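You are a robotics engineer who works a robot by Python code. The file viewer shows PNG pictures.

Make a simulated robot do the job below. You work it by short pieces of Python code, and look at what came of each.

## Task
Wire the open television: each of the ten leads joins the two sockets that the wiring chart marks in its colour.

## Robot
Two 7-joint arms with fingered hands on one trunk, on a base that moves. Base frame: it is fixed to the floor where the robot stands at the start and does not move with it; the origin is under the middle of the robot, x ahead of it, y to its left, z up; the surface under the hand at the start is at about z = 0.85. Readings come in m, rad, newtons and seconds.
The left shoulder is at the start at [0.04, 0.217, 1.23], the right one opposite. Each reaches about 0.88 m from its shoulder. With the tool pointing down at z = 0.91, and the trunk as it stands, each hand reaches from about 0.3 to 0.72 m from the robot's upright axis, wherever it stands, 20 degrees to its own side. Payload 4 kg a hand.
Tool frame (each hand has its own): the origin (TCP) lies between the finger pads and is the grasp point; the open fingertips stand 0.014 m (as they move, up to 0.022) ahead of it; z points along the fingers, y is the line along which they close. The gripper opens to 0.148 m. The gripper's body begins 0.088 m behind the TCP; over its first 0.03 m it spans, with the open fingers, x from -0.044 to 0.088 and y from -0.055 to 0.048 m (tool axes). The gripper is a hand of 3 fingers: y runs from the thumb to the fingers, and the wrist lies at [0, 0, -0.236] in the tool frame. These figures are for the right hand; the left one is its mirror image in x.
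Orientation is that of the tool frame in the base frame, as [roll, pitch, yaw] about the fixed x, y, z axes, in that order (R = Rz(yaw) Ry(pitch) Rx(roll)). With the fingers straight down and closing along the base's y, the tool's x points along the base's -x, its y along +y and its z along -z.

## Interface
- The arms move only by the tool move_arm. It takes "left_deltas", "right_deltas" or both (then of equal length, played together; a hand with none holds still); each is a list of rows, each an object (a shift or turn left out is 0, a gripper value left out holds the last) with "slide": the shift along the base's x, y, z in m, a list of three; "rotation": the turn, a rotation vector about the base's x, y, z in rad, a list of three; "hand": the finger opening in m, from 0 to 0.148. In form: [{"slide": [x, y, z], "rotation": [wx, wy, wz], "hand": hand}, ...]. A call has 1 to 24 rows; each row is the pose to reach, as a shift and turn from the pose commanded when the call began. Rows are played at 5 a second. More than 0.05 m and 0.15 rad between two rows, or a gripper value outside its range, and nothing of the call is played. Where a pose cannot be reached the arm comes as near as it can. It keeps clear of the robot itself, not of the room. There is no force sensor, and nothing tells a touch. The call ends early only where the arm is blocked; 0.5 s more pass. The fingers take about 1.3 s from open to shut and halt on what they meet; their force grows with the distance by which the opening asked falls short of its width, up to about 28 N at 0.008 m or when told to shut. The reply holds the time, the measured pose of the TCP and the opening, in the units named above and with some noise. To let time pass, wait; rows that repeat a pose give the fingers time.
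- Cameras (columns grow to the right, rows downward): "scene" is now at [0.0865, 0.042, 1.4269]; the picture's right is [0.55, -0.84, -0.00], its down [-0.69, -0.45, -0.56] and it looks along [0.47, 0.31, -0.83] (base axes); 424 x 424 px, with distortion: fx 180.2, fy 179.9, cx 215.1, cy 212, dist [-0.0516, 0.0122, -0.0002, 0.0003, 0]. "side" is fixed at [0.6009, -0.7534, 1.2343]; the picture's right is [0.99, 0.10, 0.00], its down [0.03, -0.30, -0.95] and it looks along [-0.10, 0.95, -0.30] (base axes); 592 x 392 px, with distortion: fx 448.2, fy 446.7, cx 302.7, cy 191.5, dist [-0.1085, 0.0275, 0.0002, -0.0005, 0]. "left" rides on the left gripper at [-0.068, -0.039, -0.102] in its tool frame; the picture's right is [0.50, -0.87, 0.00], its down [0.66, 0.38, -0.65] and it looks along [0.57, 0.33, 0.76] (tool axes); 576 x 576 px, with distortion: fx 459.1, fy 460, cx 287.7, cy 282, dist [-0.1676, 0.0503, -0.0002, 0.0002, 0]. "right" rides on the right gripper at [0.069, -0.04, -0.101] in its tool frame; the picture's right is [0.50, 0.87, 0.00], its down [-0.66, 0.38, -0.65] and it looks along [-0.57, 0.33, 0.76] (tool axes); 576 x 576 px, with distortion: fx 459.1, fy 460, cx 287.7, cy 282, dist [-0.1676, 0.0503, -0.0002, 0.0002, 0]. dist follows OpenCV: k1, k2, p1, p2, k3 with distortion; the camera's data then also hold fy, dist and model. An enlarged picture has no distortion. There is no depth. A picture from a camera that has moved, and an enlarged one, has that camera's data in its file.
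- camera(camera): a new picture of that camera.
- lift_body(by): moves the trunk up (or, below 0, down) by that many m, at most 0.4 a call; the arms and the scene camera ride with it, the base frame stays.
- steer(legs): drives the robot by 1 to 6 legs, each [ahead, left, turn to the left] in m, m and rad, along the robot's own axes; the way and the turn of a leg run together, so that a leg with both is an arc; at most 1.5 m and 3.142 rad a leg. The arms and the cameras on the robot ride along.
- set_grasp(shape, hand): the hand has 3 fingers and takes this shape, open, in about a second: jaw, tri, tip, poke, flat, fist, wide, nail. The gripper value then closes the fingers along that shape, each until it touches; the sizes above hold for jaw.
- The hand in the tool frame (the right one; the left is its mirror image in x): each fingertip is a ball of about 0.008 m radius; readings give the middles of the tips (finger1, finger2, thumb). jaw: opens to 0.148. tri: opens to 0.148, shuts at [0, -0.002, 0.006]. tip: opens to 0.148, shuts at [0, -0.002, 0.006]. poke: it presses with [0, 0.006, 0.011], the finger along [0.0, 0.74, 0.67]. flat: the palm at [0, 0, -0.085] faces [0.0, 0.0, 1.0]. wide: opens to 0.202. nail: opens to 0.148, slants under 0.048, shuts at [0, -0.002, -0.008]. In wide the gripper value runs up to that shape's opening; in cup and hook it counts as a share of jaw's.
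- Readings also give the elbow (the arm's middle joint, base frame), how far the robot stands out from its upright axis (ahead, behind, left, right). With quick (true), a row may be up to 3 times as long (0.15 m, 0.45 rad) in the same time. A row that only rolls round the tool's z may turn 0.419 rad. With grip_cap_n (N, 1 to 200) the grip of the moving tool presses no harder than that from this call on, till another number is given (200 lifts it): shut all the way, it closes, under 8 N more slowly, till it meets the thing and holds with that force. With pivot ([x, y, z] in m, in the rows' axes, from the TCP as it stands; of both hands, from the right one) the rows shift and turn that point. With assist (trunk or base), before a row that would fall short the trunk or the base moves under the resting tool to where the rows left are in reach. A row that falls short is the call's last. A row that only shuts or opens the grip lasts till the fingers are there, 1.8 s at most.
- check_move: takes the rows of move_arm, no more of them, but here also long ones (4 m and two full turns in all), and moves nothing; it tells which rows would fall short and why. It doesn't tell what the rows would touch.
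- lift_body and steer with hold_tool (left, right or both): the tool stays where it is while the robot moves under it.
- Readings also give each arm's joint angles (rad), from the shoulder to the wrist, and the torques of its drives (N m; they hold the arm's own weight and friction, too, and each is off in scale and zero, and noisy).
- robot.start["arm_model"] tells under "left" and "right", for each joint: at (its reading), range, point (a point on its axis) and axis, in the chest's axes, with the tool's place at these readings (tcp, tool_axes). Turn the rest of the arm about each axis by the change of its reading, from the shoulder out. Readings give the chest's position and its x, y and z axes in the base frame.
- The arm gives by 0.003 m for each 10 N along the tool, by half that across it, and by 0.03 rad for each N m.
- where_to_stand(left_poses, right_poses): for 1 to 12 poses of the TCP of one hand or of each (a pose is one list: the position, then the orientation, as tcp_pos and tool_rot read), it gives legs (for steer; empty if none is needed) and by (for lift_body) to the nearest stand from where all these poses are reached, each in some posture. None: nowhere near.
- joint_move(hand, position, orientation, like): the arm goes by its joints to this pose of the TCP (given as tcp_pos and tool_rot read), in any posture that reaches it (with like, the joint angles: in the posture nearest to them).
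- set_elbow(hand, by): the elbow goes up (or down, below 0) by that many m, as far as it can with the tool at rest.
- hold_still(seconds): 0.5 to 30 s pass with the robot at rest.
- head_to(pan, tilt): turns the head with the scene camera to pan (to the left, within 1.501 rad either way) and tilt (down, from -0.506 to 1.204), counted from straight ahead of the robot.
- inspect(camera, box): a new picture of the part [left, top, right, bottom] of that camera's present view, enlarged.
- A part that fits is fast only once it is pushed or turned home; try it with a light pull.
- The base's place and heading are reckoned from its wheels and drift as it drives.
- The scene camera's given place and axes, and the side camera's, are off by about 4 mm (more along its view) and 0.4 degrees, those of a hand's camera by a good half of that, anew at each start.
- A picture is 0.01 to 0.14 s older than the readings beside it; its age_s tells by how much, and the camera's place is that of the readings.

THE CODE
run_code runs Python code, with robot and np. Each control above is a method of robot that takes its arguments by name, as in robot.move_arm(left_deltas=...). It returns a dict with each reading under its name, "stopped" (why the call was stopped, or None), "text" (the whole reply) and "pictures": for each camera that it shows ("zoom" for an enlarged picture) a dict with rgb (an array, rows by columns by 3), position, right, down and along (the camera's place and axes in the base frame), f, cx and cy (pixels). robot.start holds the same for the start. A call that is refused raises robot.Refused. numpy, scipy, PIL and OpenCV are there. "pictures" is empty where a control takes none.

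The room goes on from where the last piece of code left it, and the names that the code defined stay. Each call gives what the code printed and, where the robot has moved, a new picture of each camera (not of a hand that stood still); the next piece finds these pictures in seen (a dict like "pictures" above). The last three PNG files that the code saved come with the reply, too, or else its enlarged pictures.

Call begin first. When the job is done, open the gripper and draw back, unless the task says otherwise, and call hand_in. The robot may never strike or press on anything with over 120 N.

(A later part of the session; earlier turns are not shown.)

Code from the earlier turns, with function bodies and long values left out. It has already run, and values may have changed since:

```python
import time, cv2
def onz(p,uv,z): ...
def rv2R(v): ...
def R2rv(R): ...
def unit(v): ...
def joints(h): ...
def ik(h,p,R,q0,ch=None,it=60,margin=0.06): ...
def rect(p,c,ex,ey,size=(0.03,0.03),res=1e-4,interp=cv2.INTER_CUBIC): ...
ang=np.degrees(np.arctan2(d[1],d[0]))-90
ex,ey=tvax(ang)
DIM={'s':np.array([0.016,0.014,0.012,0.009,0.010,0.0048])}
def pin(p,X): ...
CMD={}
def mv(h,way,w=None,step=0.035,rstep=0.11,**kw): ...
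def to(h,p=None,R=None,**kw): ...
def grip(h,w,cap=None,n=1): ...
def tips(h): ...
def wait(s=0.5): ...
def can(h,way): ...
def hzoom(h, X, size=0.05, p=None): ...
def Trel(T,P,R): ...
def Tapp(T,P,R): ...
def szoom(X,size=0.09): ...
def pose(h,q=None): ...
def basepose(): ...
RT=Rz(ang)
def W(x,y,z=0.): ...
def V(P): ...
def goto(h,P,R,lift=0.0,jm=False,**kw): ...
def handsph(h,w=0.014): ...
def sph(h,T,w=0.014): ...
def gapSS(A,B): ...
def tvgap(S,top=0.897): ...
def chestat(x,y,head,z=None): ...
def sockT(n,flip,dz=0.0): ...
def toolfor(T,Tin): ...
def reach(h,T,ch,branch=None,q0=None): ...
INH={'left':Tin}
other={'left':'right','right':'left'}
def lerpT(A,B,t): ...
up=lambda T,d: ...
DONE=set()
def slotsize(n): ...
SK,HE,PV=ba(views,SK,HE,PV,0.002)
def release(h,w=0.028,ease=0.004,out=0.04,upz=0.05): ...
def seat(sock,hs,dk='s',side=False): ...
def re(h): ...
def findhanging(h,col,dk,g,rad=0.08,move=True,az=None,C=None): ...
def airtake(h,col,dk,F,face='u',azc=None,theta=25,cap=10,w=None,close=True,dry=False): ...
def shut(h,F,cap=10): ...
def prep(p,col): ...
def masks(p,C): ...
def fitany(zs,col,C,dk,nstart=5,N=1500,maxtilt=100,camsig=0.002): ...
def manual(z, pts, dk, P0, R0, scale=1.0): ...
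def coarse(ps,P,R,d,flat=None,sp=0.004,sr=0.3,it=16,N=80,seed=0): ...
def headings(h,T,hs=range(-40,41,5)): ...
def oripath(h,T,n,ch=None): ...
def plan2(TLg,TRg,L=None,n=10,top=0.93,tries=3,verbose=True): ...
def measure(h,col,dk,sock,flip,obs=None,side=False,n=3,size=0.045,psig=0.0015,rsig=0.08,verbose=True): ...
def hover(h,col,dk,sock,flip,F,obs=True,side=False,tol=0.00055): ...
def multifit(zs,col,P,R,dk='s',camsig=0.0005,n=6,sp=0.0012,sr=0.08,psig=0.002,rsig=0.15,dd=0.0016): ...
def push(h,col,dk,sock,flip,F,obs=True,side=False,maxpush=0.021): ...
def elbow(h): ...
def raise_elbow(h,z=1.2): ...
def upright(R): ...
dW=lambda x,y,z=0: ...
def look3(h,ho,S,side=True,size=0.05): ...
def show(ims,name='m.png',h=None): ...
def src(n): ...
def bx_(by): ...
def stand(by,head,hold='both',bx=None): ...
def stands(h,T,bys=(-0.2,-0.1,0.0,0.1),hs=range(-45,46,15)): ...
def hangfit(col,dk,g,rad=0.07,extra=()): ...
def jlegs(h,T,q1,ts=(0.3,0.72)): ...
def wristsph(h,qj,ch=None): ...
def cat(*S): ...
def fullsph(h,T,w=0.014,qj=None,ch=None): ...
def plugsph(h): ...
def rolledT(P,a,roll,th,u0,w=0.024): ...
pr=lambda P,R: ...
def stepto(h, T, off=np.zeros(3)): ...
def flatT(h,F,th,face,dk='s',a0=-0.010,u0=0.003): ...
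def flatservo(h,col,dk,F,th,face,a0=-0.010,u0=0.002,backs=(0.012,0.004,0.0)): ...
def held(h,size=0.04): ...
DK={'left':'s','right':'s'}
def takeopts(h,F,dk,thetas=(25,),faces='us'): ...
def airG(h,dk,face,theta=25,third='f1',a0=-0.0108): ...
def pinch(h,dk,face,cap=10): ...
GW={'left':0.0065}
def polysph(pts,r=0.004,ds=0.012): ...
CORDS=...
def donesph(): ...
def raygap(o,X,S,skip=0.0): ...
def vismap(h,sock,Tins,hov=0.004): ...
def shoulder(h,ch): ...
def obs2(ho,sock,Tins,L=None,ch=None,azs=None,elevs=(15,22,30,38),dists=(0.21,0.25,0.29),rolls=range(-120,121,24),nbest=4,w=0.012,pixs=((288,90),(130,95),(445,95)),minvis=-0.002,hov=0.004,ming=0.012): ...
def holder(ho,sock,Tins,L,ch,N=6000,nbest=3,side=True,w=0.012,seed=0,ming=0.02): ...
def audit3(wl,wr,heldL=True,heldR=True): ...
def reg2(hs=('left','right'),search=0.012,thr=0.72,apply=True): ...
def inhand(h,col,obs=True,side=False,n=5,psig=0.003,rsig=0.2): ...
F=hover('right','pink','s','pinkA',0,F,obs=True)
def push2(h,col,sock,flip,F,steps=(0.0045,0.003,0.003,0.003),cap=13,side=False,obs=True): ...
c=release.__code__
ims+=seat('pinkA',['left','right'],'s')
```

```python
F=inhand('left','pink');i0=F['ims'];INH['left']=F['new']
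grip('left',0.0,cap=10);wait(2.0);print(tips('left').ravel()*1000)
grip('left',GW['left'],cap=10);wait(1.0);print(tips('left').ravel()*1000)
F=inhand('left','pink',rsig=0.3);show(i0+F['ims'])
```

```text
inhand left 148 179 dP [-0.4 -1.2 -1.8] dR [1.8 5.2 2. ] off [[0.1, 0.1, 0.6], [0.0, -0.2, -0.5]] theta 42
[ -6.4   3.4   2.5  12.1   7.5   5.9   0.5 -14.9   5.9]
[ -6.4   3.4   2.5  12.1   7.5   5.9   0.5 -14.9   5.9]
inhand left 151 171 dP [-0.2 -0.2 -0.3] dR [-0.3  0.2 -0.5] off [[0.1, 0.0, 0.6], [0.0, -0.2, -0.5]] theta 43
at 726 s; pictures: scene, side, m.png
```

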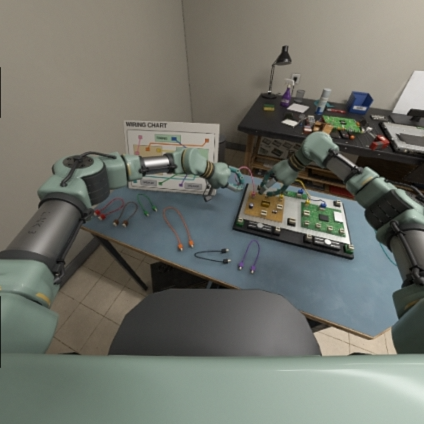

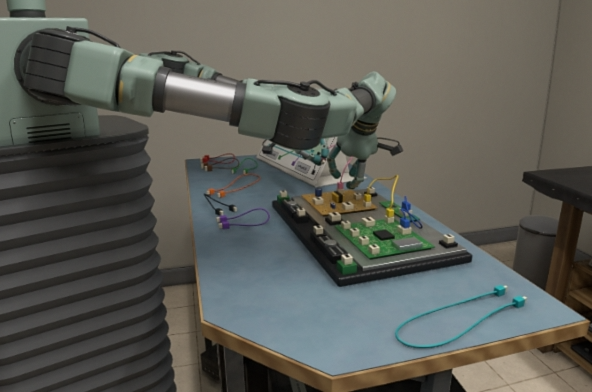

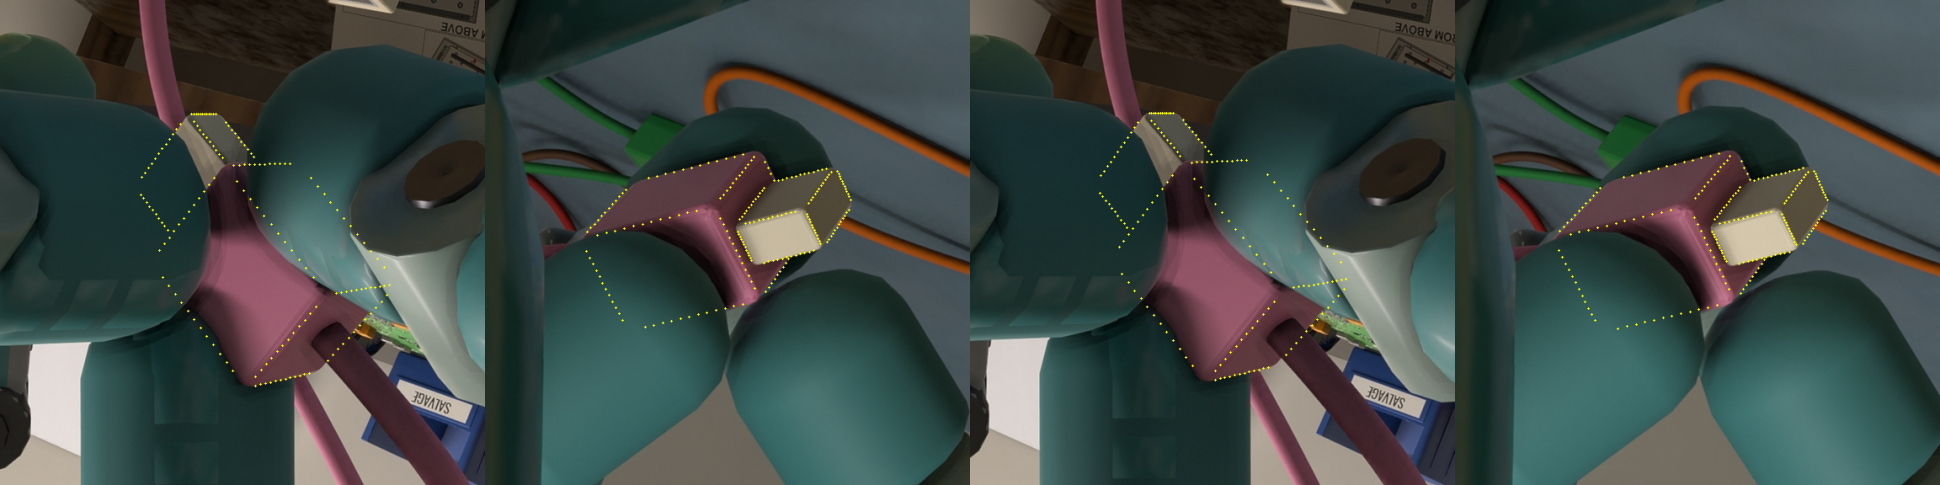

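```python
INH['left']=F['new']
TiL=toolfor(sockT('pinkB',1),INH['left'])
def boxS(S,c,half):
    d=np.abs((S[0]-c)@RT)-half;return np.linalg.norm(np.clip(d,0,None),axis=1)+np.minimum(d.max(1),0)-S[1]
def realsph(h,T):
    S=handsph(h,0.014).copy();t=tips(h)
    # shift each finger's outer spheres by the measured tip place
    for k in range(3):
        i=9*k;j=np.argmin(np.linalg.norm(unit(S[i,:3]*[1,1,0])[None,:2]*0.01-t[:,:2],axis=1));d=t[j]-S[i,:3]
        for m,f in enumerate((1,.95,.85,.75,.6,.4,.2,0)):S[i+m,:3]+=d*f
    return T[0]+S[:,:3]@T[1].T,S[:,3]
for dz in (0,0.004):
    S_=realsph('left',up(TiL,dz))
    print(dz,'pinkA plug %.4f'%boxS(S_,SK['pinkA']+[0,0,0.008],np.array([0.006,0.0065,0.008])).min(),'cord %.4f'%boxS(S_,SK['pinkA']+[0,0,0.03],np.array([0.002,0.002,0.015])).min(),'pinkB %.4f'%boxS(S_,SK['pinkB']-[0,0,0.006],np.array([0.008,0.008,0.006])).min(),'orangeA %.4f'%boxS(S_,SK['orangeA']-[0,0,0.006],np.array([0.008,0.008,0.006])).min(),'lowest %.4f'%(S_[0][:,2]-S_[1]).min())
print(V(S_[0][:9]).round(3) if False else [V(p).round(3).tolist() for p in S_[0][9:18]])
```

```text
0 pinkA plug 0.0064 cord 0.0115 pinkB -0.0019 orangeA 0.0171 lowest 0.8895
0.004 pinkA plug 0.0064 cord 0.0112 pinkB -0.0000 orangeA 0.0181 lowest 0.8935
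[[0.735, 0.044, 0.902], [0.723, 0.044, 0.904], [0.711, 0.044, 0.905], [0.695, 0.043, 0.907], [0.679, 0.043, 0.911], [0.669, 0.043, 0.921], [0.659, 0.043, 0.932], [0.65, 0.043, 0.943], [0.647, 0.043, 0.964]]
at 726 s; pictures: none, as the robot has not moved
```

```python
stands('left',TiL,bys=(0.02,),hs=(-20,-10,-5,0,5,10))
for hd in (0,-8):
    O=obs2('right','pinkB',TiL,L=None,ch=chestat(bx_(0.02),0.02,hd),dists=(0.25,0.3,0.35),azs=range(225,301,15))
```

```text
by 0.02 -20(0.23,1.50) -10(0.35,1.30) -5(0.38,1.18) 0(0.39,1.05) 5(0.34,0.90) 10(0.19,0.71)
266 candidates
sc -0.46 az 255 el 22 D 0.30 roll -24 vis 4.7 gap 0.033 cord 0.011 need 0.000 (445, 95) [ 0.732 -0.107  1.015] [ 1.2  0.6 -1.1  1.2  1.9 -0.9 -1.8]
sc -0.45 az 255 el 22 D 0.35 roll -24 vis 4.7 gap 0.034 cord 0.048 need 0.000 (288, 90) [ 0.681 -0.141  1.021] [ 1.3  0.6 -1.1  1.1  2.2 -1.3 -2.1]
sc -0.36 az 255 el 22 D 0.35 roll -48 vis 4.7 gap 0.028 cord 0.052 need 0.000 (288, 90) [ 0.665 -0.141  1.011] [ 1.1  0.7 -1.   1.4  2.  -1.1 -2.4]
sc -0.34 az 255 el 22 D 0.35 roll 0 vis 4.7 gap 0.048 cord 0.043 need 0.000 (288, 90) [ 0.699 -0.144  1.025] [ 1.4  0.5 -1.2  0.7  2.5 -1.5 -1.8]
165 candidates
sc -0.46 az 255 el 22 D 0.30 roll -24 vis 4.7 gap 0.034 cord 0.011 need 0.000 (445, 95) [ 0.732 -0.107  1.015] [ 1.3  0.3 -1.1  1.   1.9 -0.9 -1.9]
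sc -0.42 az 255 el 22 D 0.35 roll -24 vis 4.7 gap 0.036 cord 0.048 need 0.000 (288, 90) [ 0.681 -0.141  1.021] [ 1.3  0.4 -1.1  0.9  2.3 -1.3 -2.2]
sc -0.35 az 255 el 22 D 0.35 roll -48 vis 4.7 gap 0.037 cord 0.056 need 0.000 (130, 95) [ 0.637 -0.153  0.98 ] [ 1.2  0.5 -1.1  1.1  2.1 -1.4 -2.6]
sc -0.33 az 255 el 22 D 0.35 roll -48 vis 4.7 gap 0.026 cord 0.052 need 0.000 (288, 90) [ 0.665 -0.141  1.011] [ 1.2  0.5 -1.   1.2  2.  -1.1 -2.5]
at 726 s; pictures: none, as the robot has not moved
```

```python
TO=O[1];print(V(TO[0]))
RT_=CMD['right'][1]
way=[(CMD['right'][0]+dW(-0.03,0.0,0.09),RT_),(TO[0]+[0,0,0.04],TO[1])]
print(can('right',way),min(gapSS(sph('right',lerpT(way[0],way[1],t),0.028),cat(*CORDS.values())) for t in np.linspace(0,1,6)))
mv('right',way)
B=(W(0.64,0.035,1.015),TiL[1]);A=lerpT(CMD['left'],B,0.5);A=(W(0.625,0.095,1.015),A[1])
print(can('left',[A,B]),np.degrees(np.linalg.norm(R2rv(B[1]@CMD['left'][1].T))))
for T in (A,B,TiL):print(gapSS(sph('left',T),cat(*CORDS.values())),gapSS(sph('left',T),sph('right',CMD['right'],0.028)),tvgap(sph('left',T)))
q=joints('left')
for t in np.linspace(0.2,1,5):
    q,ok=ik('left',*lerpT(CMD['left'],B,t),q);print(ok,q.round(2))
```

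```text
[ 0.6806 -0.1407  1.0214]
(True, 'every row is in reach') 0.06891914173902589
right at [0.6751 0.1574 1.0582] err mm [-2.1  1.2 -3.2] deg [-0.1  0.3 -0. ] w 0.029
(True, 'every row is in reach') 61.822175751932896
0.1533434459351765 0.19072453379966908 0.09960604664997742
0.09657396153565684 0.10723377385224792 0.09638321283280406
0.04916979584981092 0.12808362299730913 -0.01
True [ 1.65  0.17 -2.    1.25 -1.27  0.47  1.97]
True [ 1.82  0.03 -2.22  1.3  -1.42  0.39  2.25]
True [ 1.96 -0.14 -2.4   1.33 -1.57  0.36  2.5 ]
True [ 2.05 -0.3  -2.5   1.33 -1.69  0.41  2.63]
False [ 2.09 -0.34 -2.51  1.38 -1.93  0.51  2.71]
at 729 s; pictures: scene, right, side
```

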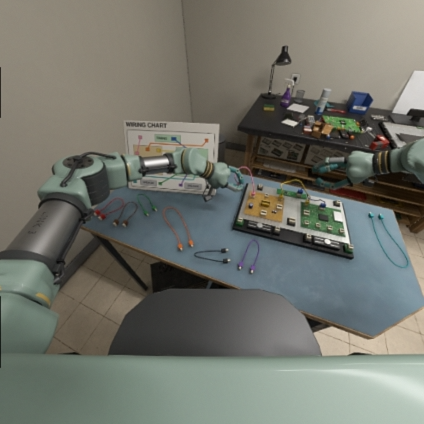

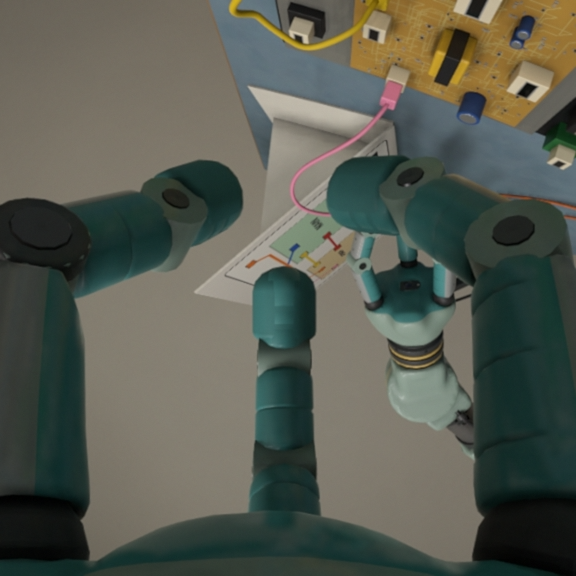

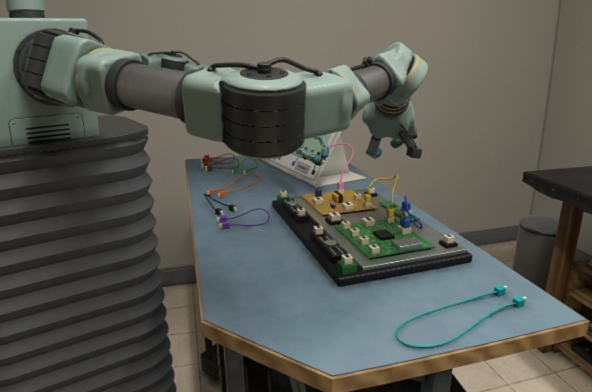

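```python
for hd in (-3,-12):
    m,qf=reach('left',TiL,chestat(bx_(0.02),0.02,hd));print(hd,m,qf.round(2))
def trace(h,seq,q=None,n=4):
    # seq: list of (T,by,head); follow by IK from the present joints
    q=joints(h) if q is None else q;P,a=basepose();cur=(CMD[h],V(np.r_[P,0])[1],a-ang)
    for T,by,hd in seq:
        for t in np.arange(1,n+1)/n:
            b=cur[1]+(by-cur[1])*t;q,ok=ik(h,*lerpT(cur[0],T,t),q,chestat(bx_(b),b,cur[2]+(hd-cur[2])*t))
            if t in (0.5,1.0) or not ok:print('  ',ok,q.round(2))
        cur=(T,by,hd)
A=(W(0.63,0.10,1.0),lerpT(CMD['left'],B,0.0)[1])
Rp=rv2R(unit(np.cross(CMD['left'][1][:,2],[0,0,-1.]))*np.radians(22))@CMD['left'][1];A=(W(0.63,0.10,1.0),Rp);print(RT.T@CMD['left'][1][:,2],RT.T@Rp[:,2],RT.T@TiL[1][:,2])
trace('left',[(A,0.02,18),(A,0.02,-3),(B,0.02,-3),(up(TiL,0.05),0.02,-3),(TiL,0.02,-3)])
```

```text
-3 0.3836215538266323 [ 1.59  0.12 -2.18  1.13 -2.4   0.93  2.39]
-12 0.3275064079968164 [ 1.64  0.34 -2.21  1.34 -2.53  1.01  2.53]
[ 0.4636 -0.6378 -0.6151] [ 0.2943 -0.4049 -0.8657] [ 0.6778 -0.0004 -0.7352]
   True [ 1.65  0.15 -1.94  1.15 -1.17  0.71  1.88]
   True [ 1.75  0.01 -2.03  1.03 -1.18  0.93  1.89]
   True [ 1.83  0.27 -2.12  1.3  -1.24  0.8   2.11]
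   True [ 1.92  0.51 -2.24  1.52 -1.31  0.69  2.3 ]
   True [ 2.1   0.22 -2.51  1.64 -1.73  0.57  2.73]
   True [ 2.1   0.03 -2.51  1.71 -2.27  0.87  2.9 ]
   True [ 1.97  0.03 -2.51  1.48 -2.22  0.8   2.75]
   True [ 1.83  0.01 -2.51  1.2  -2.08  0.72  2.55]
   True [ 1.77  0.01 -2.51  1.17 -2.13  0.71  2.59]
   True [ 1.71 -0.   -2.51  1.13 -2.18  0.7   2.62]
at 729 s; pictures: none, as the robot has not moved
```

```python
mv('left',[A],verbose=False)
stand(0.02,-4,hold='both');reg2()
print(joints('left'))
B=(W(0.66,0.035,1.01),TiL[1]);C_=(TiL[0]+dW(0,-0.008,0.06),TiL[1])
ok,t=can('left',[B,C_,up(TiL,0.03),TiL]);print(ok,t)
if ok:
    mv('left',[B,C_],step=0.02);print(joints('left'));to('right',TO[0],TO[1]);wait(0.5)
    show([szoom(W(0.71,0.05,0.96),0.15)['rgb'],hzoom('right',W(0.72,0.05,0.94),0.2)['rgb']])
```

```text
base [-0.0049  0.0168  0.    ] -3.9 None {'left': array([-0.1, -0.2,  0.2]), 'right': array([ 0.2, -0.8,  2. ])}
reg2 ['l:redB', 'l:orangeB', 'l:redA', 'l:orangeA', 'r:tealB', 'r:brownA', 'r:orangeA', 'r:pinkB'] shift [-1.9  0.6] yaw 0.26 res 4.4
[ 1.965  0.539 -2.276  1.569 -1.319  0.675  2.332]
True every row is in reach
left at [0.6564 0.3394 0.9627] err mm [ 0.5 -1.9 -2.5] deg [ 0.  -0.1 -0.2] w 0.0116
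[ 1.721  0.155 -2.154  1.236 -2.351  1.007  2.335]
right at [0.6782 0.1568 1.0207] err mm [ 1.1  0.7 -0.7] deg [ 0.   0.2 -0.1] w 0.029
at 740 s; pictures: scene, right, left, side, m.png
```

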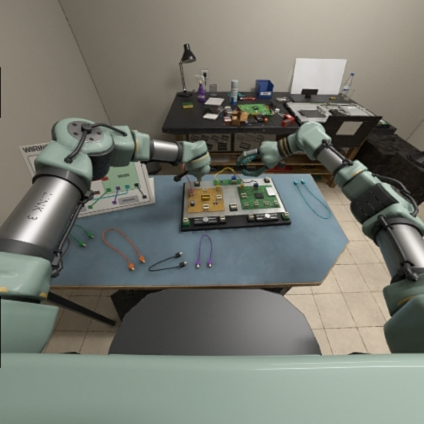

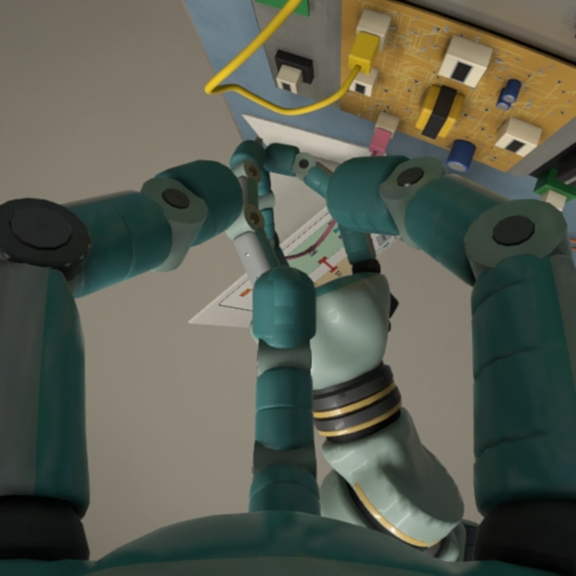

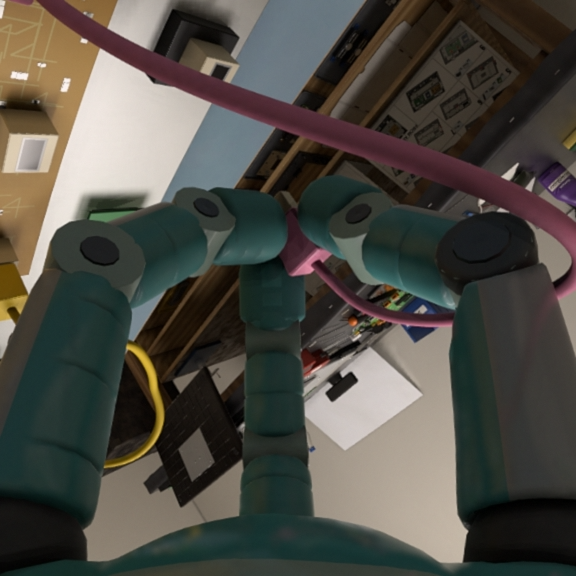

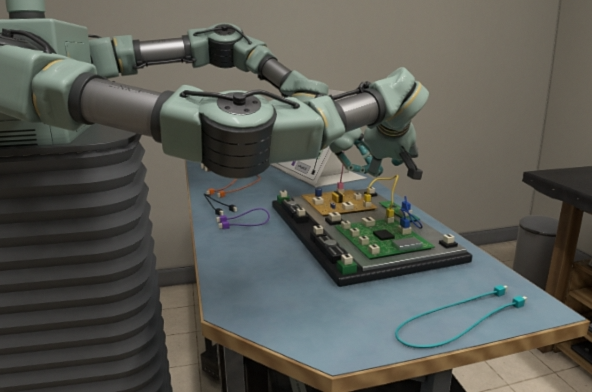

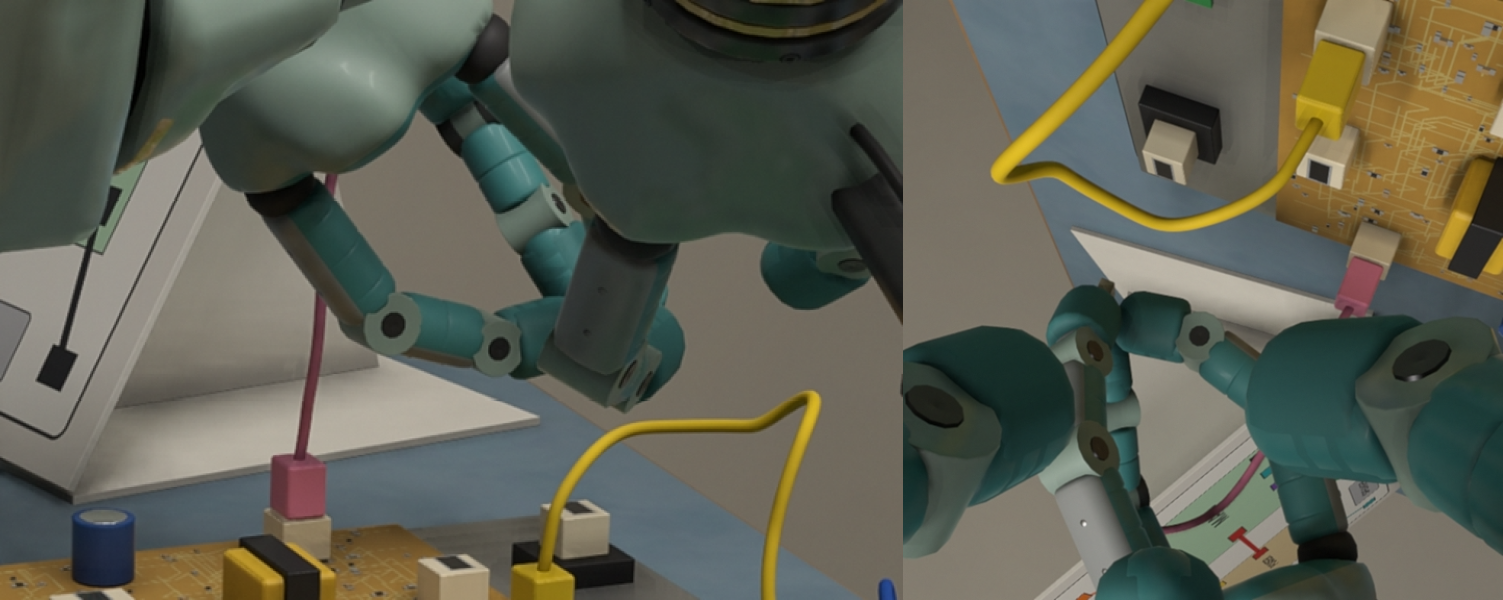

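```python
mv('left',[up(TiL,0.035),up(TiL,0.016)],step=0.012);wait(0.5)
reg2(search=0.006)
F=measure('left','pink','s','pinkB',1,obs=True,side=True,n=2)
show(F['ims'])
```

```text
left at [0.6535 0.3463 0.9187] err mm [ 1.  -2.2 -2.5] deg [ 0.  -0.1 -0.1] w 0.0116
reg2 ['r:brownA', 'r:redA', 'r:orangeA'] shift [-0.4 -0.4] yaw -0.16 res 0.3
tip-slot [-1.1 -2.6  4. ] rot [-3.5 -1.2  6.7] inl 79/142 pnp [0, 3] slip [1.  1.5 0.3] [6.4 1.1 3.5] off 0.4
at 742 s; pictures: scene, left, side, m.png
```

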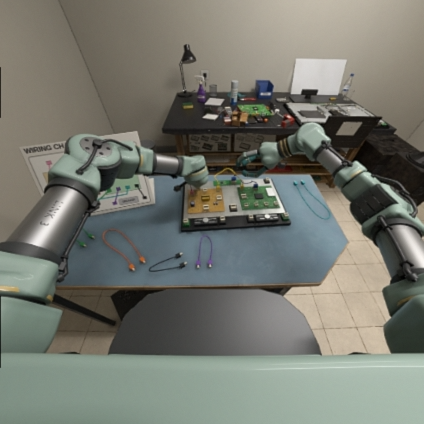

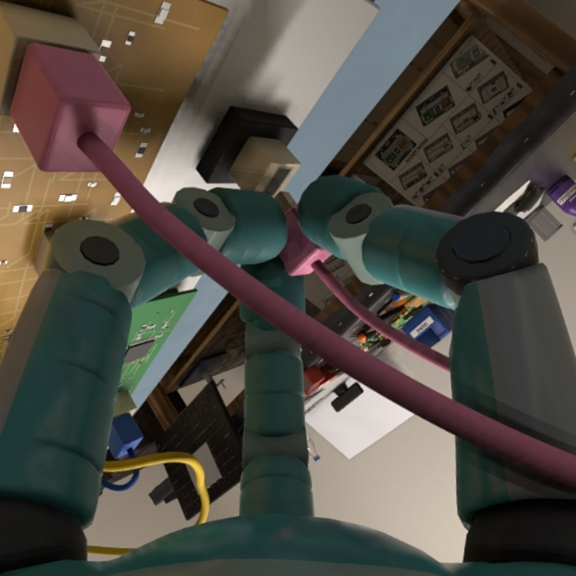

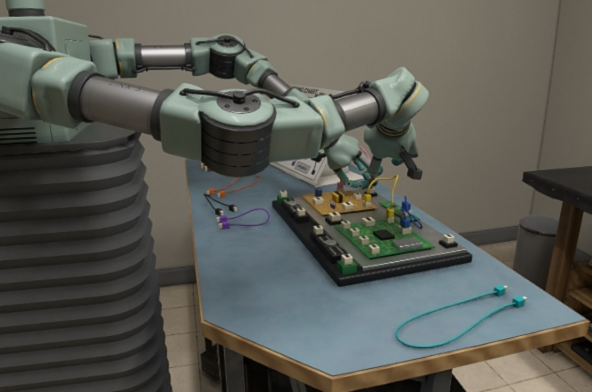

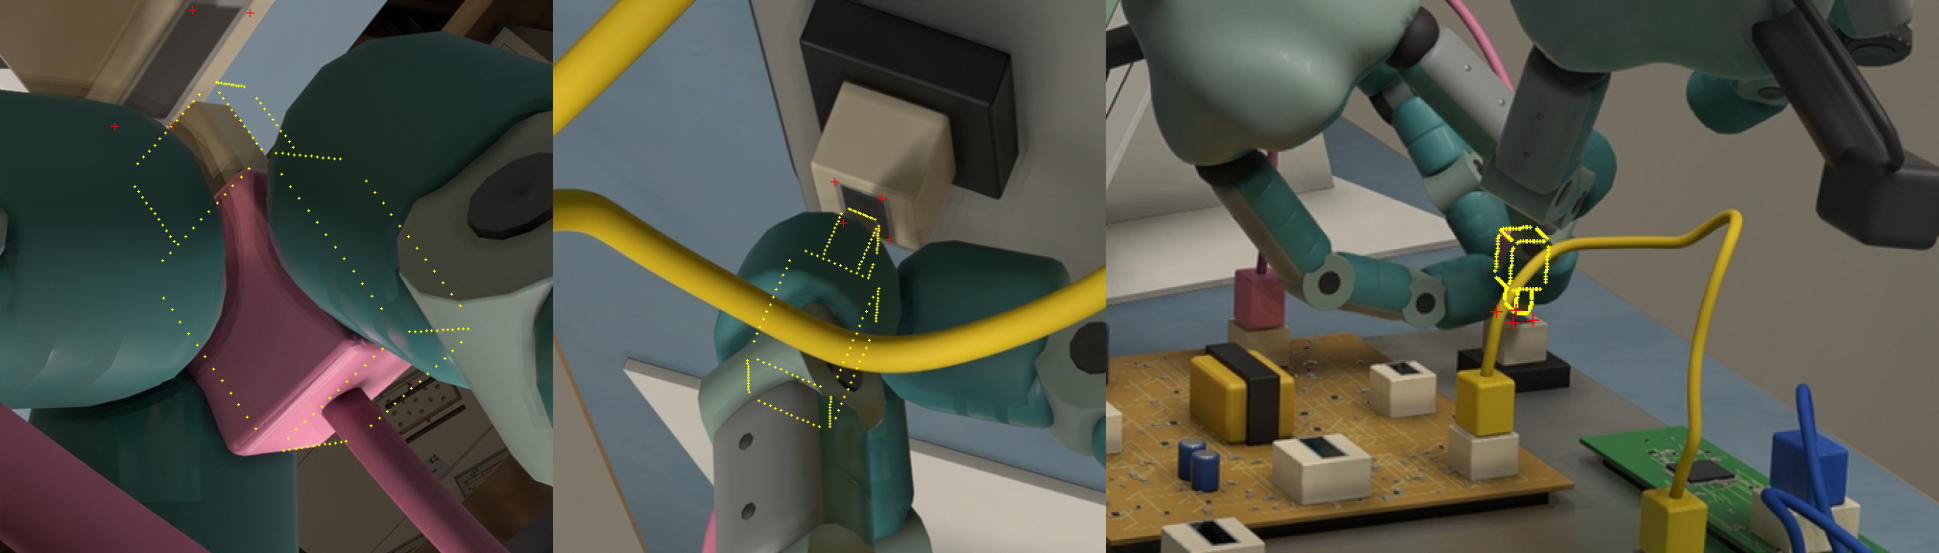

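```python
INH['left']=Trel(TiL,*sockT('pinkB',1));good=INH['left']
P,R=Tapp(pose('left'),*INH['left']);z=hzoom('left',P+0.002*R[:,0],0.045)
F=multifit([z],'pink',P,R,'s',n=5,psig=0.0008,rsig=0.15,camsig=1e-5)
new=Trel(z['tool'],F['P'],F['R']);print(F['inl'],F['n'],(new[0]-good[0])*1000,np.degrees(R2rv(good[1].T@new[1])))
show(F['ims']+[szoom(SK['pinkB']+[0,0,0.008],0.02)['rgb']])
O=obs2('right','pinkB',TiL,L=None,elevs=(8,11,14),dists=(0.3,0.36,0.42,0.48),azs=range(225,291,8))
```

```text
53 59 [-0.9351  0.9413  0.9205] [ 3.9693 -1.2729  4.5776]
825 candidates
sc -0.28 az 249 el 14 D 0.36 roll 0 vis 7.0 gap 0.052 cord 0.042 need 0.000 (288, 90) [ 0.67  -0.162  0.999] [ 1.2  0.5 -1.1  0.9  2.4 -1.3 -1.9]
sc -0.25 az 249 el 14 D 0.36 roll -24 vis 7.0 gap 0.041 cord 0.051 need 0.000 (288, 90) [ 0.652 -0.156  0.995] [ 1.1  0.6 -1.   1.3  2.2 -1.  -2.1]
sc -0.24 az 257 el 14 D 0.36 roll -24 vis 7.0 gap 0.058 cord 0.038 need 0.000 (288, 90) [ 0.681 -0.168  0.995] [ 1.2  0.5 -1.   0.8  2.4 -1.4 -2.4]
sc -0.20 az 241 el 14 D 0.36 roll 24 vis 5.8 gap 0.048 cord 0.047 need 0.000 (288, 90) [ 0.658 -0.158  0.995] [ 1.2  0.6 -1.2  1.   2.5 -1.2 -1.4]
at 742 s; pictures: m.png
```

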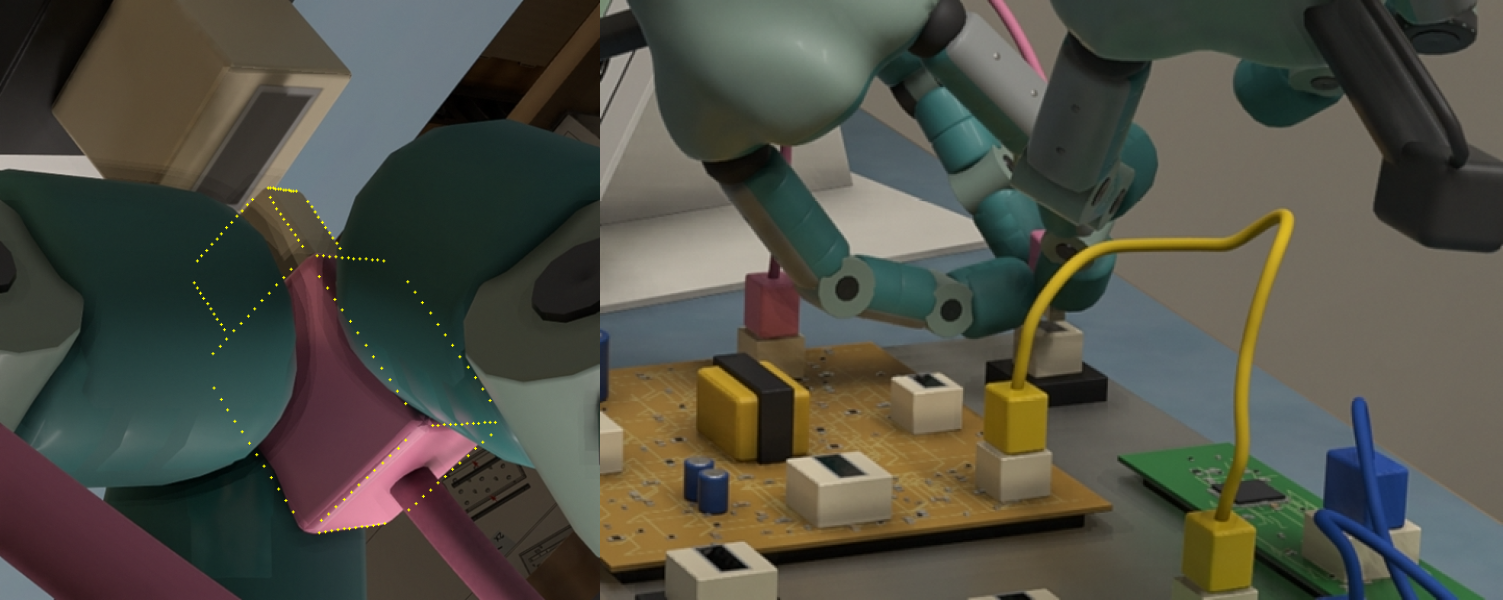

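```python
INH['left']=new;good=new
O=obs2('right','pinkB',TiL,L=None,elevs=(7,),dists=(0.33,0.38,0.43),azs=(246,262,278),rolls=range(-48,49,12))
if O:
    print(goto('right',*O[0]));wait(0.5)
    z2=hzoom('right',SK['pinkB']+[0,0,0.006],0.03);show([z2['rgb']])
```

```text
38 candidates
sc -0.10 az 246 el 7 D 0.33 roll -24 vis 6.3 gap 0.037 cord 0.049 need 0.000 (130, 95) [ 0.613 -0.126  0.941] [ 1.   0.6 -1.   1.2  2.2 -1.2 -2.4]
sc -0.00 az 246 el 7 D 0.38 roll 0 vis 6.3 gap 0.075 cord 0.036 need 0.000 (288, 90) [ 0.647 -0.185  0.974] [ 1.1  0.6 -1.   1.1  2.4 -1.2 -2. ]
sc 0.01 az 246 el 7 D 0.38 roll -12 vis 6.3 gap 0.071 cord 0.043 need 0.000 (288, 90) [ 0.638 -0.182  0.973] [ 1.   0.7 -1.   1.2  2.3 -1.  -2.1]
sc 0.06 az 246 el 7 D 0.38 roll -24 vis 6.3 gap 0.069 cord 0.050 need 0.000 (288, 90) [ 0.63  -0.178  0.97 ] [ 0.9  0.7 -0.9  1.3  2.2 -0.9 -2.3]
right at [0.6079 0.1405 0.9401] err mm [-2.  -1.5 -1.3] deg [-0.1  0.1 -0. ] w 0.029
True
at 744 s; pictures: scene, right, side, m.png
```

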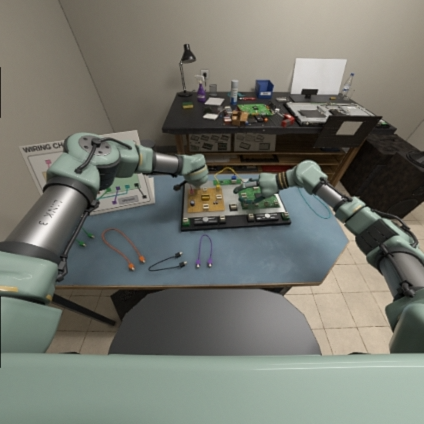

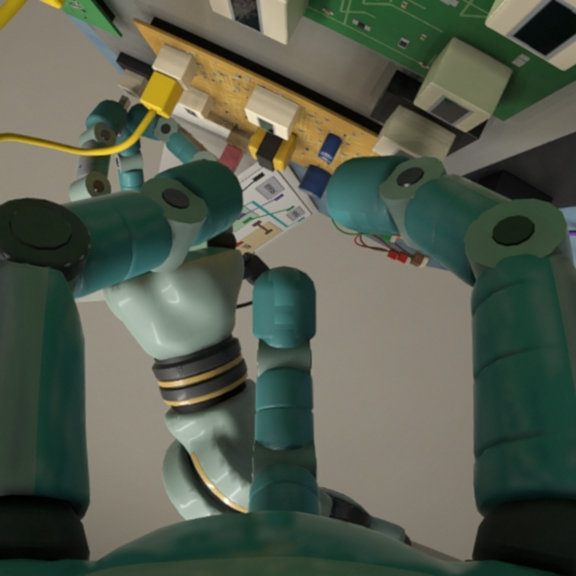

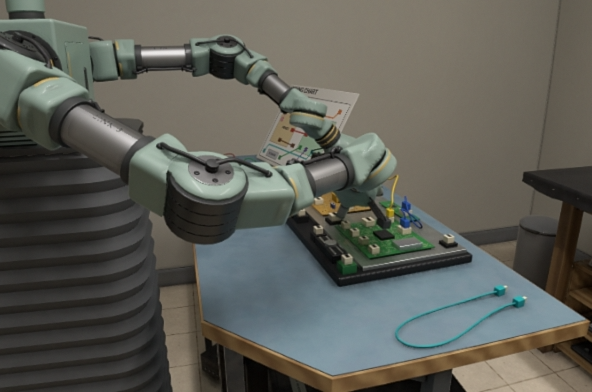

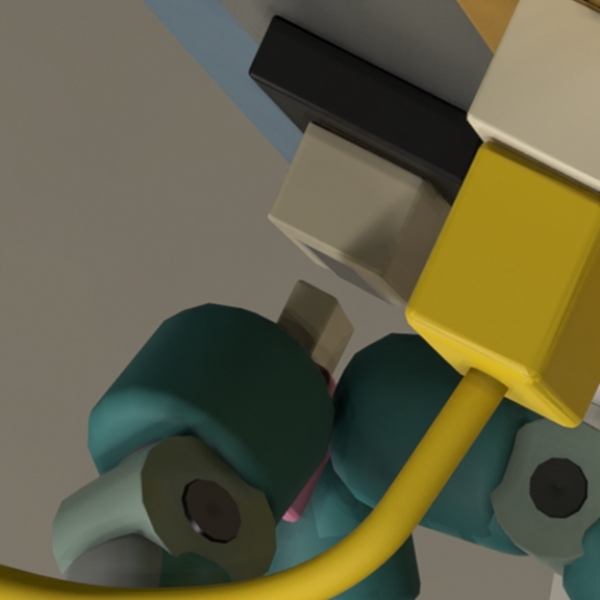

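```python
print(slotsize('pinkB'),slotsize('blueA'),ex,ey)
SD={'s':(0.0165,0.0165),'l':(0.023,0.0165)}   # wide (TV y), thin (TV x)
def sockedges(sock,p,dims=None,hgt=0.009,n=14):
    dk='l' if slotsize(sock)[0]>0.014 else 's';wy,wx=dims or SD[dk];X=SK[sock];ux,uy=dW(1,0),dW(0,1);E=[]
    sw,sh=slotsize(sock);v=p['position']-X
    def rectE(hy,hx,wt):
        c=[X+a*hx*ux+b*hy*uy for a,b in((-1,-1),(-1,1),(1,1),(1,-1))]
        for i in range(4):E.append((c[i],c[(i+1)%4],wt))
        return c
    c=rectE(wy/2,wx/2,1.0)
    if v[2]/np.linalg.norm(v)>0.2:rectE(sw/2,sh/2,0.7)
    for cc,(a,b) in zip(c,((-1,-1),(-1,1),(1,1),(1,-1))):
        if a*(v@ux)>0 or b*(v@uy)>0:E.append((cc,cc-[0,0,hgt],1.0))
    U=[];N=[];Wt=[]
    for a,b,wt in E:
        t=np.linspace(0.1,0.9,n)[:,None];uv=pin(p,a+(b-a)*t);d=uv[-1]-uv[0];L=np.linalg.norm(d)
        if L<6:continue
        U.append(uv);N.append(np.tile([-d[1]/L,d[0]/L],(n,1)));Wt.append(np.full(n,wt*min(1,L/60)))
    return np.concatenate(U),np.concatenate(N),np.concatenate(Wt)
def sockscore(z,U,N,Wt,rad):
    if '_g' not in z:
        im=cv2.GaussianBlur(np.log(z['rgb'].astype('f4')+20),(0,0),1.3)
        z['_g']=(cv2.Sobel(im,cv2.CV_32F,1,0,ksize=3)/8,cv2.Sobel(im,cv2.CV_32F,0,1,ksize=3)/8)
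        r,g,b=[z['rgb'][...,i].astype('f4') for i in range(3)]
        beige=(r>=g*0.97)&(g>b*1.02)&(r<g*1.45)&(b>g*0.45)
        z['_b']=cv2.dilate(beige.astype('u1'),np.ones((9,9),'u1'))>0
        teal=(g>r*1.25)&(b>r*1.15)&(g>b*0.95);z['_b']&=~(cv2.dilate(cv2.morphologyEx(teal.astype('u1'),cv2.MORPH_OPEN,np.ones((7,7),'u1')),np.ones((9,9),'u1'))>0)
    gx,gy=z['_g'];H,W_=gx.shape[:2];d=np.arange(-rad,rad+1);S=np.zeros((len(d),len(d)))
    for (u,v),nn,w in zip(U,N,Wt):
        xs=np.clip(int(round(u))+d,0,W_-1);ys=np.clip(int(round(v))+d,0,H-1);ix=np.ix_(ys,xs)
        g=np.linalg.norm(gx[ix]*nn[0]+gy[ix]*nn[1],axis=2);gt=np.linalg.norm(-gx[ix]*nn[1]+gy[ix]*nn[0],axis=2)
        S+=w*np.sqrt(np.clip(g-gt*1.5,0,0.12))*z['_b'][ix]
    return cv2.GaussianBlur(S,(0,0),1.0),d
def sockfix(z,sock,search=0.003,dims=None,verbose=True):
    pp=z['f']/np.linalg.norm(SK[sock]-z['position']);U,N,Wt=sockedges(sock,z,dims);S,d=sockscore(z,U,N,Wt,int(search*pp))
    j,i=np.unravel_index(S.argmax(),S.shape);o=dict(z);o['cx']=z['cx']+d[i];o['cy']=z['cy']+d[j];o['sc']=S.max();o['sh']=np.array([d[i],d[j]])/pp
    if verbose:print('sockfix',(o['sh']*1000).round(1),'score %.1f'%S.max())
    return o
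def drawsock(z,sock,im=None,dims=None):
    im=z['rgb'].copy() if im is None else im
    for u in sockedges(sock,z,dims)[0]:cv2.circle(im,(int(round(u[0])),int(round(u[1]))),1,(255,0,0),-1)
    return im
z1=hzoom('left',SK['pinkB']+[0,0,0.006],0.05)
best=[]
for wy in np.arange(0.014,0.0191,0.0005):
    for wx in np.arange(0.012,0.0181,0.0005):
        best.append((sum(sockfix(z,'pinkB',0.004,(wy,wx),False)['sc'] for z in (z1,z2)),wy,wx))
best.sort(reverse=True);print(best[:4]);SD['s']=best[0][1:]
show([drawsock(sockfix(z,'pinkB',0.004),'pinkB') for z in (z1,z2)])
```

```text
(0.0113, 0.0067) (0.0177, 0.0078) [ 0.4174 -0.9087  0.    ] [-0.9087 -0.4174  0.    ]
[(np.float64(34.81178101854893), np.float64(0.015000000000000001), np.float64(0.014000000000000002)), (np.float64(34.69833675014653), np.float64(0.0145), np.float64(0.014000000000000002)), (np.float64(34.45926779486636), np.float64(0.015000000000000001), np.float64(0.012)), (np.float64(34.4446519527146), np.float64(0.0145), np.float64(0.014500000000000002))]
sockfix [-0.6 -0.6] score 21.0
sockfix [0.7 0.3] score 13.8
at 744 s; pictures: m.png
```

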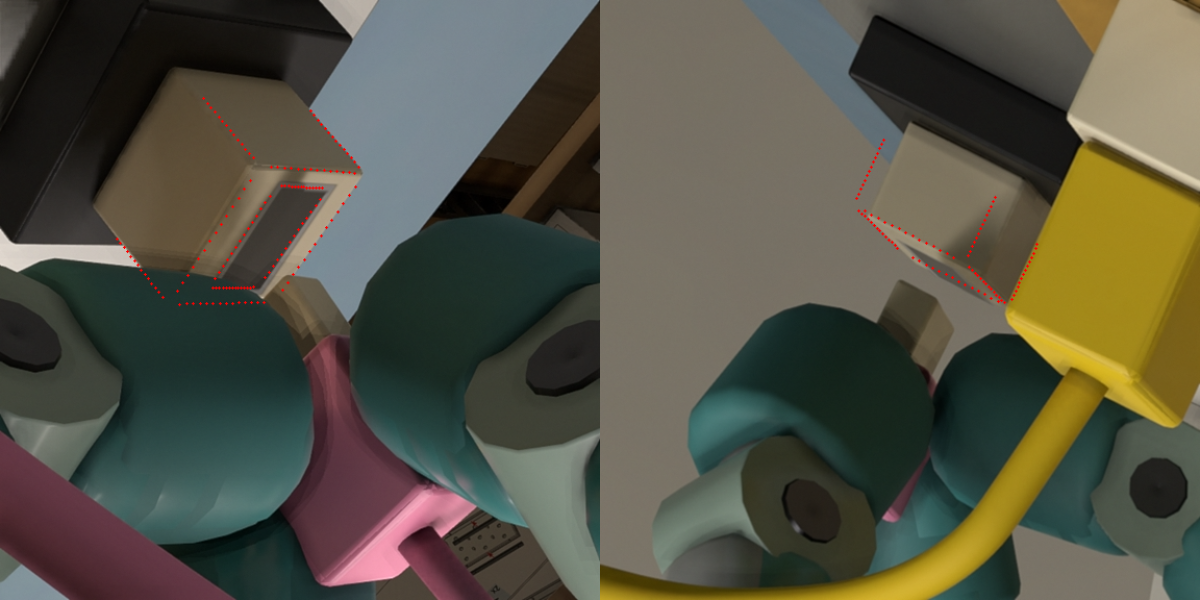

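```python
k=576/600;zt=SK['pinkB'][2]
pts=[V(onz(z1,np.array(u)*k,zt))-V(SK['pinkB']) for u in [(247,165),(362,174),(274,180),(335,185),(263,297)]]
print((np.array(pts)*1000).round(1))
ims=[]
for n in ('brownB','greenA','redA'):
    z=hzoom('right',SK[n],0.035);ims.append(rect(z,SK[n],dW(0,-1),dW(-1,0),size=(0.03,0.03),res=0.00006))
show(ims,h=500)
```

```text
[[-9.9  8.1  0. ]
 [ 5.1  8.1  0. ]
 [-5.6  6.9  0. ]
 [ 2.5  6.8  0. ]
 [ 3.3 -6.   0. ]]
at 744 s; pictures: m.png
```

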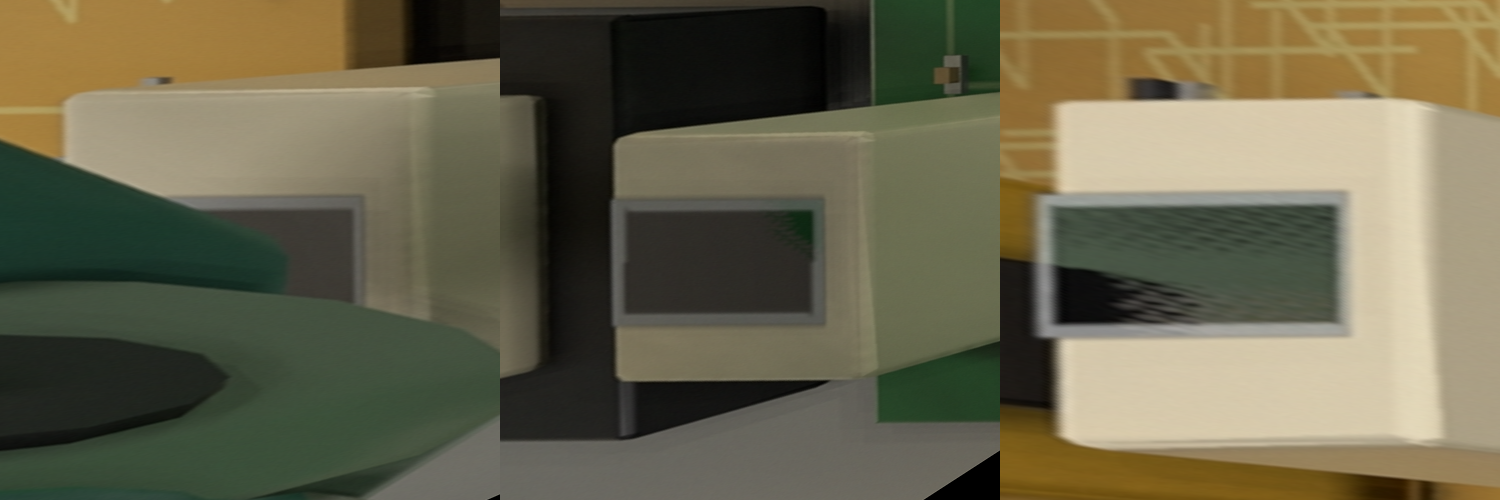

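```python
SD={'s':(0.0151,0.0147),'l':(0.0222,0.0206)}
def sockedges(sock,p,dims=None,hgt=0.009,n=14):
    dk='l' if slotsize(sock)[0]>0.014 else 's';wy,wx=dims or SD[dk];X=SK[sock];ux,uy=dW(1,0),dW(0,1);E=[]
    sw,sh=(0.0113,0.0063) if dk=='s' else (0.0175,0.0072);v=p['position']-X;el=v[2]/np.linalg.norm(v)
    def rectE(hy,hx,wt,dz):
        c=[X+a*hx*ux+b*hy*uy+[0,0,dz] for a,b in((-1,-1),(-1,1),(1,1),(1,-1))]
        for i in range(4):E.append((c[i],c[(i+1)%4],wt))
        return c
    c=rectE(wy/2-0.0001,wx/2-0.0001,1.0,-0.0005)
    if el>0.2:rectE(sw/2,sh/2,1.0,0);rectE(sw/2+0.0007,sh/2+0.0007,0.7,0)
    for cc,(a,b) in zip(c,((-1,-1),(-1,1),(1,1),(1,-1))):
        f1,f2=a*(v@ux)>0,b*(v@uy)>0
        if f1 or f2:E.append((cc,cc-[0,0,hgt],1.0 if f1!=f2 else 0.5))
    U=[];N=[];Wt=[]
    for a,b,wt in E:
        t=np.linspace(0.1,0.9,n)[:,None];uv=pin(p,a+(b-a)*t);d=uv[-1]-uv[0];L=np.linalg.norm(d)
        if L<6:continue
        U.append(uv);N.append(np.tile([-d[1]/L,d[0]/L],(n,1)));Wt.append(np.full(n,wt*min(1,L/60)))
    return np.concatenate(U),np.concatenate(N),np.concatenate(Wt)
def meas2(h,col,sock,flip,views=('own','obs'),n=2,psig=0.002,rsig=0.04,search=0.0025,setinh=False):
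    X=SK[sock];zs=[]
    for v in views:
        z=hzoom(h,X+[0,0,0.009],0.055) if v=='own' else hzoom(other[h],X+[0,0,0.008],0.045) if v=='obs' else szoom(X+[0,0,0.008],0.04)
        zs.append(sockfix(z,sock,search,verbose=False))
    tool=zs[0]['tool'];P,R=Tapp(tool,*INH[h])
    # the own camera's correction moves the plug with it
    z=zs[0];P=P-(z['right']*z['sh'][0]+z['down']*z['sh'][1])
    F=multifit(zs,col,P,R,DK[h],n=n,psig=psig,rsig=rsig,camsig=0.0002,sp=0.001,sr=0.03)
    Ps,Rs=sockT(sock,flip);tip=F['P']+0.008*F['R'][:,0];F['e']=tip-Ps;F['rv']=R2rv(F['R']@Rs.T);F['tip']=tip;F['tool']=tool;F['zs']=zs
    print('tip-slot',(RT.T@F['e']*1000).round(1),'rot',np.degrees(RT.T@F['rv']).round(1),'inl %d/%d'%(F['inl'],F['n']),'cam',[(z['sh']*1000).round(1).tolist() for z in zs],'vs hand',(RT.T@(F['P']-P)*1000).round(1),np.degrees(RT.T@R2rv(F['R']@R.T)).round(1))
    F['ims']=[drawsock(z,sock,im) for z,im in zip(zs,F['ims'])]
    if setinh:INH[h]=(INH[h][0],tool[1].T@F['R'])
    return F
F=meas2('left','pink','pinkB',1);show(F['ims'])
```

```text
tip-slot [-2.9 -3.2  5.1] rot [ 5.2 -0.7 -4.4] inl 82/101 cam [[-0.4, -0.4], [0.3, 0.6]] vs hand [-1.8  1.   0.6] [ 0.6  0.5 -0.1]
at 744 s; pictures: m.png
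```

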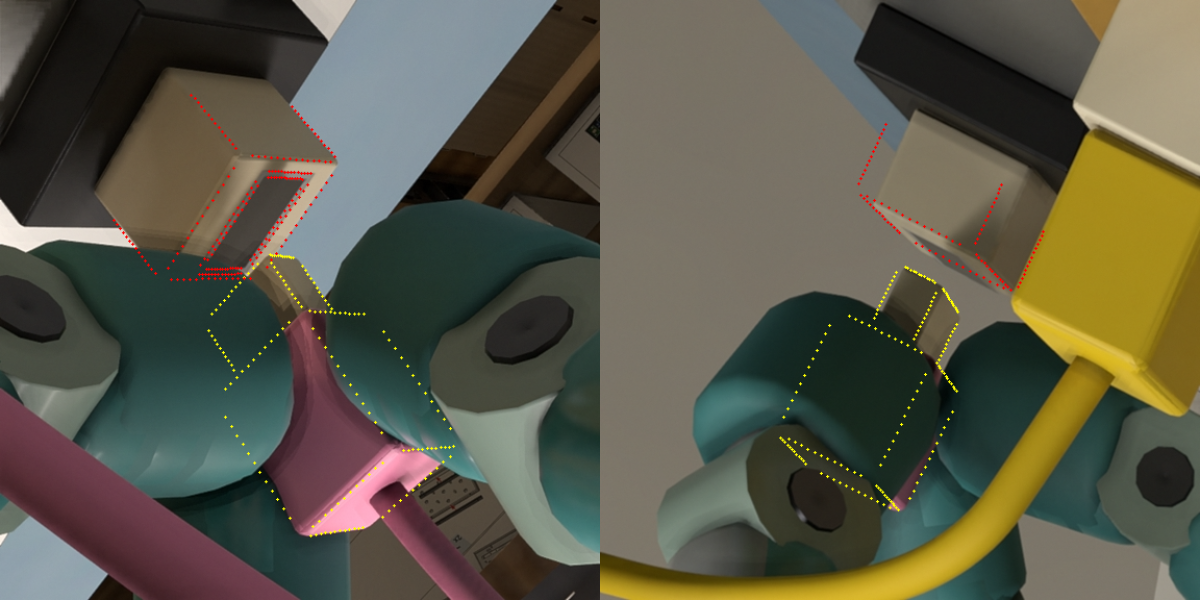

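```python
def occl(z,sock):
    M=np.zeros(z['rgb'].shape[:2],'u1');d0=np.linalg.norm(SK[sock]-z['position'])
    for n in SK:
        if n==sock or np.linalg.norm(SK[n]-z['position'])>d0 or (SK[n]-z['position'])@z['along']<0.04:continue
        dk='l' if slotsize(n)[0]>0.014 else 's';B=[(SD[dk][1]/2+0.001,SD[dk][0]/2+0.001,-0.012,0.0007)]
        if n in DONE:B.append((DIM[dk][2]/2+0.0015,DIM[dk][1]/2+0.0015,0,0.017))
        for hx,hy,z0,z1_ in B:
            c=np.array([SK[n]+dW(a*hx,b*hy,zz) for a in(-1,1) for b in(-1,1) for zz in(z0,z1_)]);uv=pin(z,c)
            if np.abs(uv).max()<1e4:cv2.fillConvexPoly(M,cv2.convexHull(uv.astype('i4')),1)
    return M>0
def sockfix(z,sock,search=0.003,dims=None,verbose=True):
    pp=z['f']/np.linalg.norm(SK[sock]-z['position']);U,N,Wt=sockedges(sock,z,dims);M=occl(z,sock);H,W_=M.shape
    Wt=Wt*~M[np.clip(U[:,1],0,H-1).astype(int),np.clip(U[:,0],0,W_-1).astype(int)]
    sockscore(z,U[:1],N[:1],Wt[:1],1);z['_b']&=~M
    S,d=sockscore(z,U,N,Wt,int(search*pp))
    j,i=np.unravel_index(S.argmax(),S.shape);o=dict(z);o['cx']=z['cx']+d[i];o['cy']=z['cy']+d[j];o['sc']=S.max();o['sh']=np.array([d[i],d[j]])/pp
    if verbose:print('sockfix',(o['sh']*1000).round(1),'score %.1f'%S.max())
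    return o
F=meas2('left','pink','pinkB',1,search=0.003);show(F['ims'])
```

```text
tip-slot [-1.4 -4.   4.6] rot [ 6.1 -0.6 -7.4] inl 102/123 cam [[-0.4, -0.4], [2.5, 2.4]] vs hand [-0.2  0.1  0.1] [ 1.6  0.8 -3.1]
at 744 s; pictures: m.png
```

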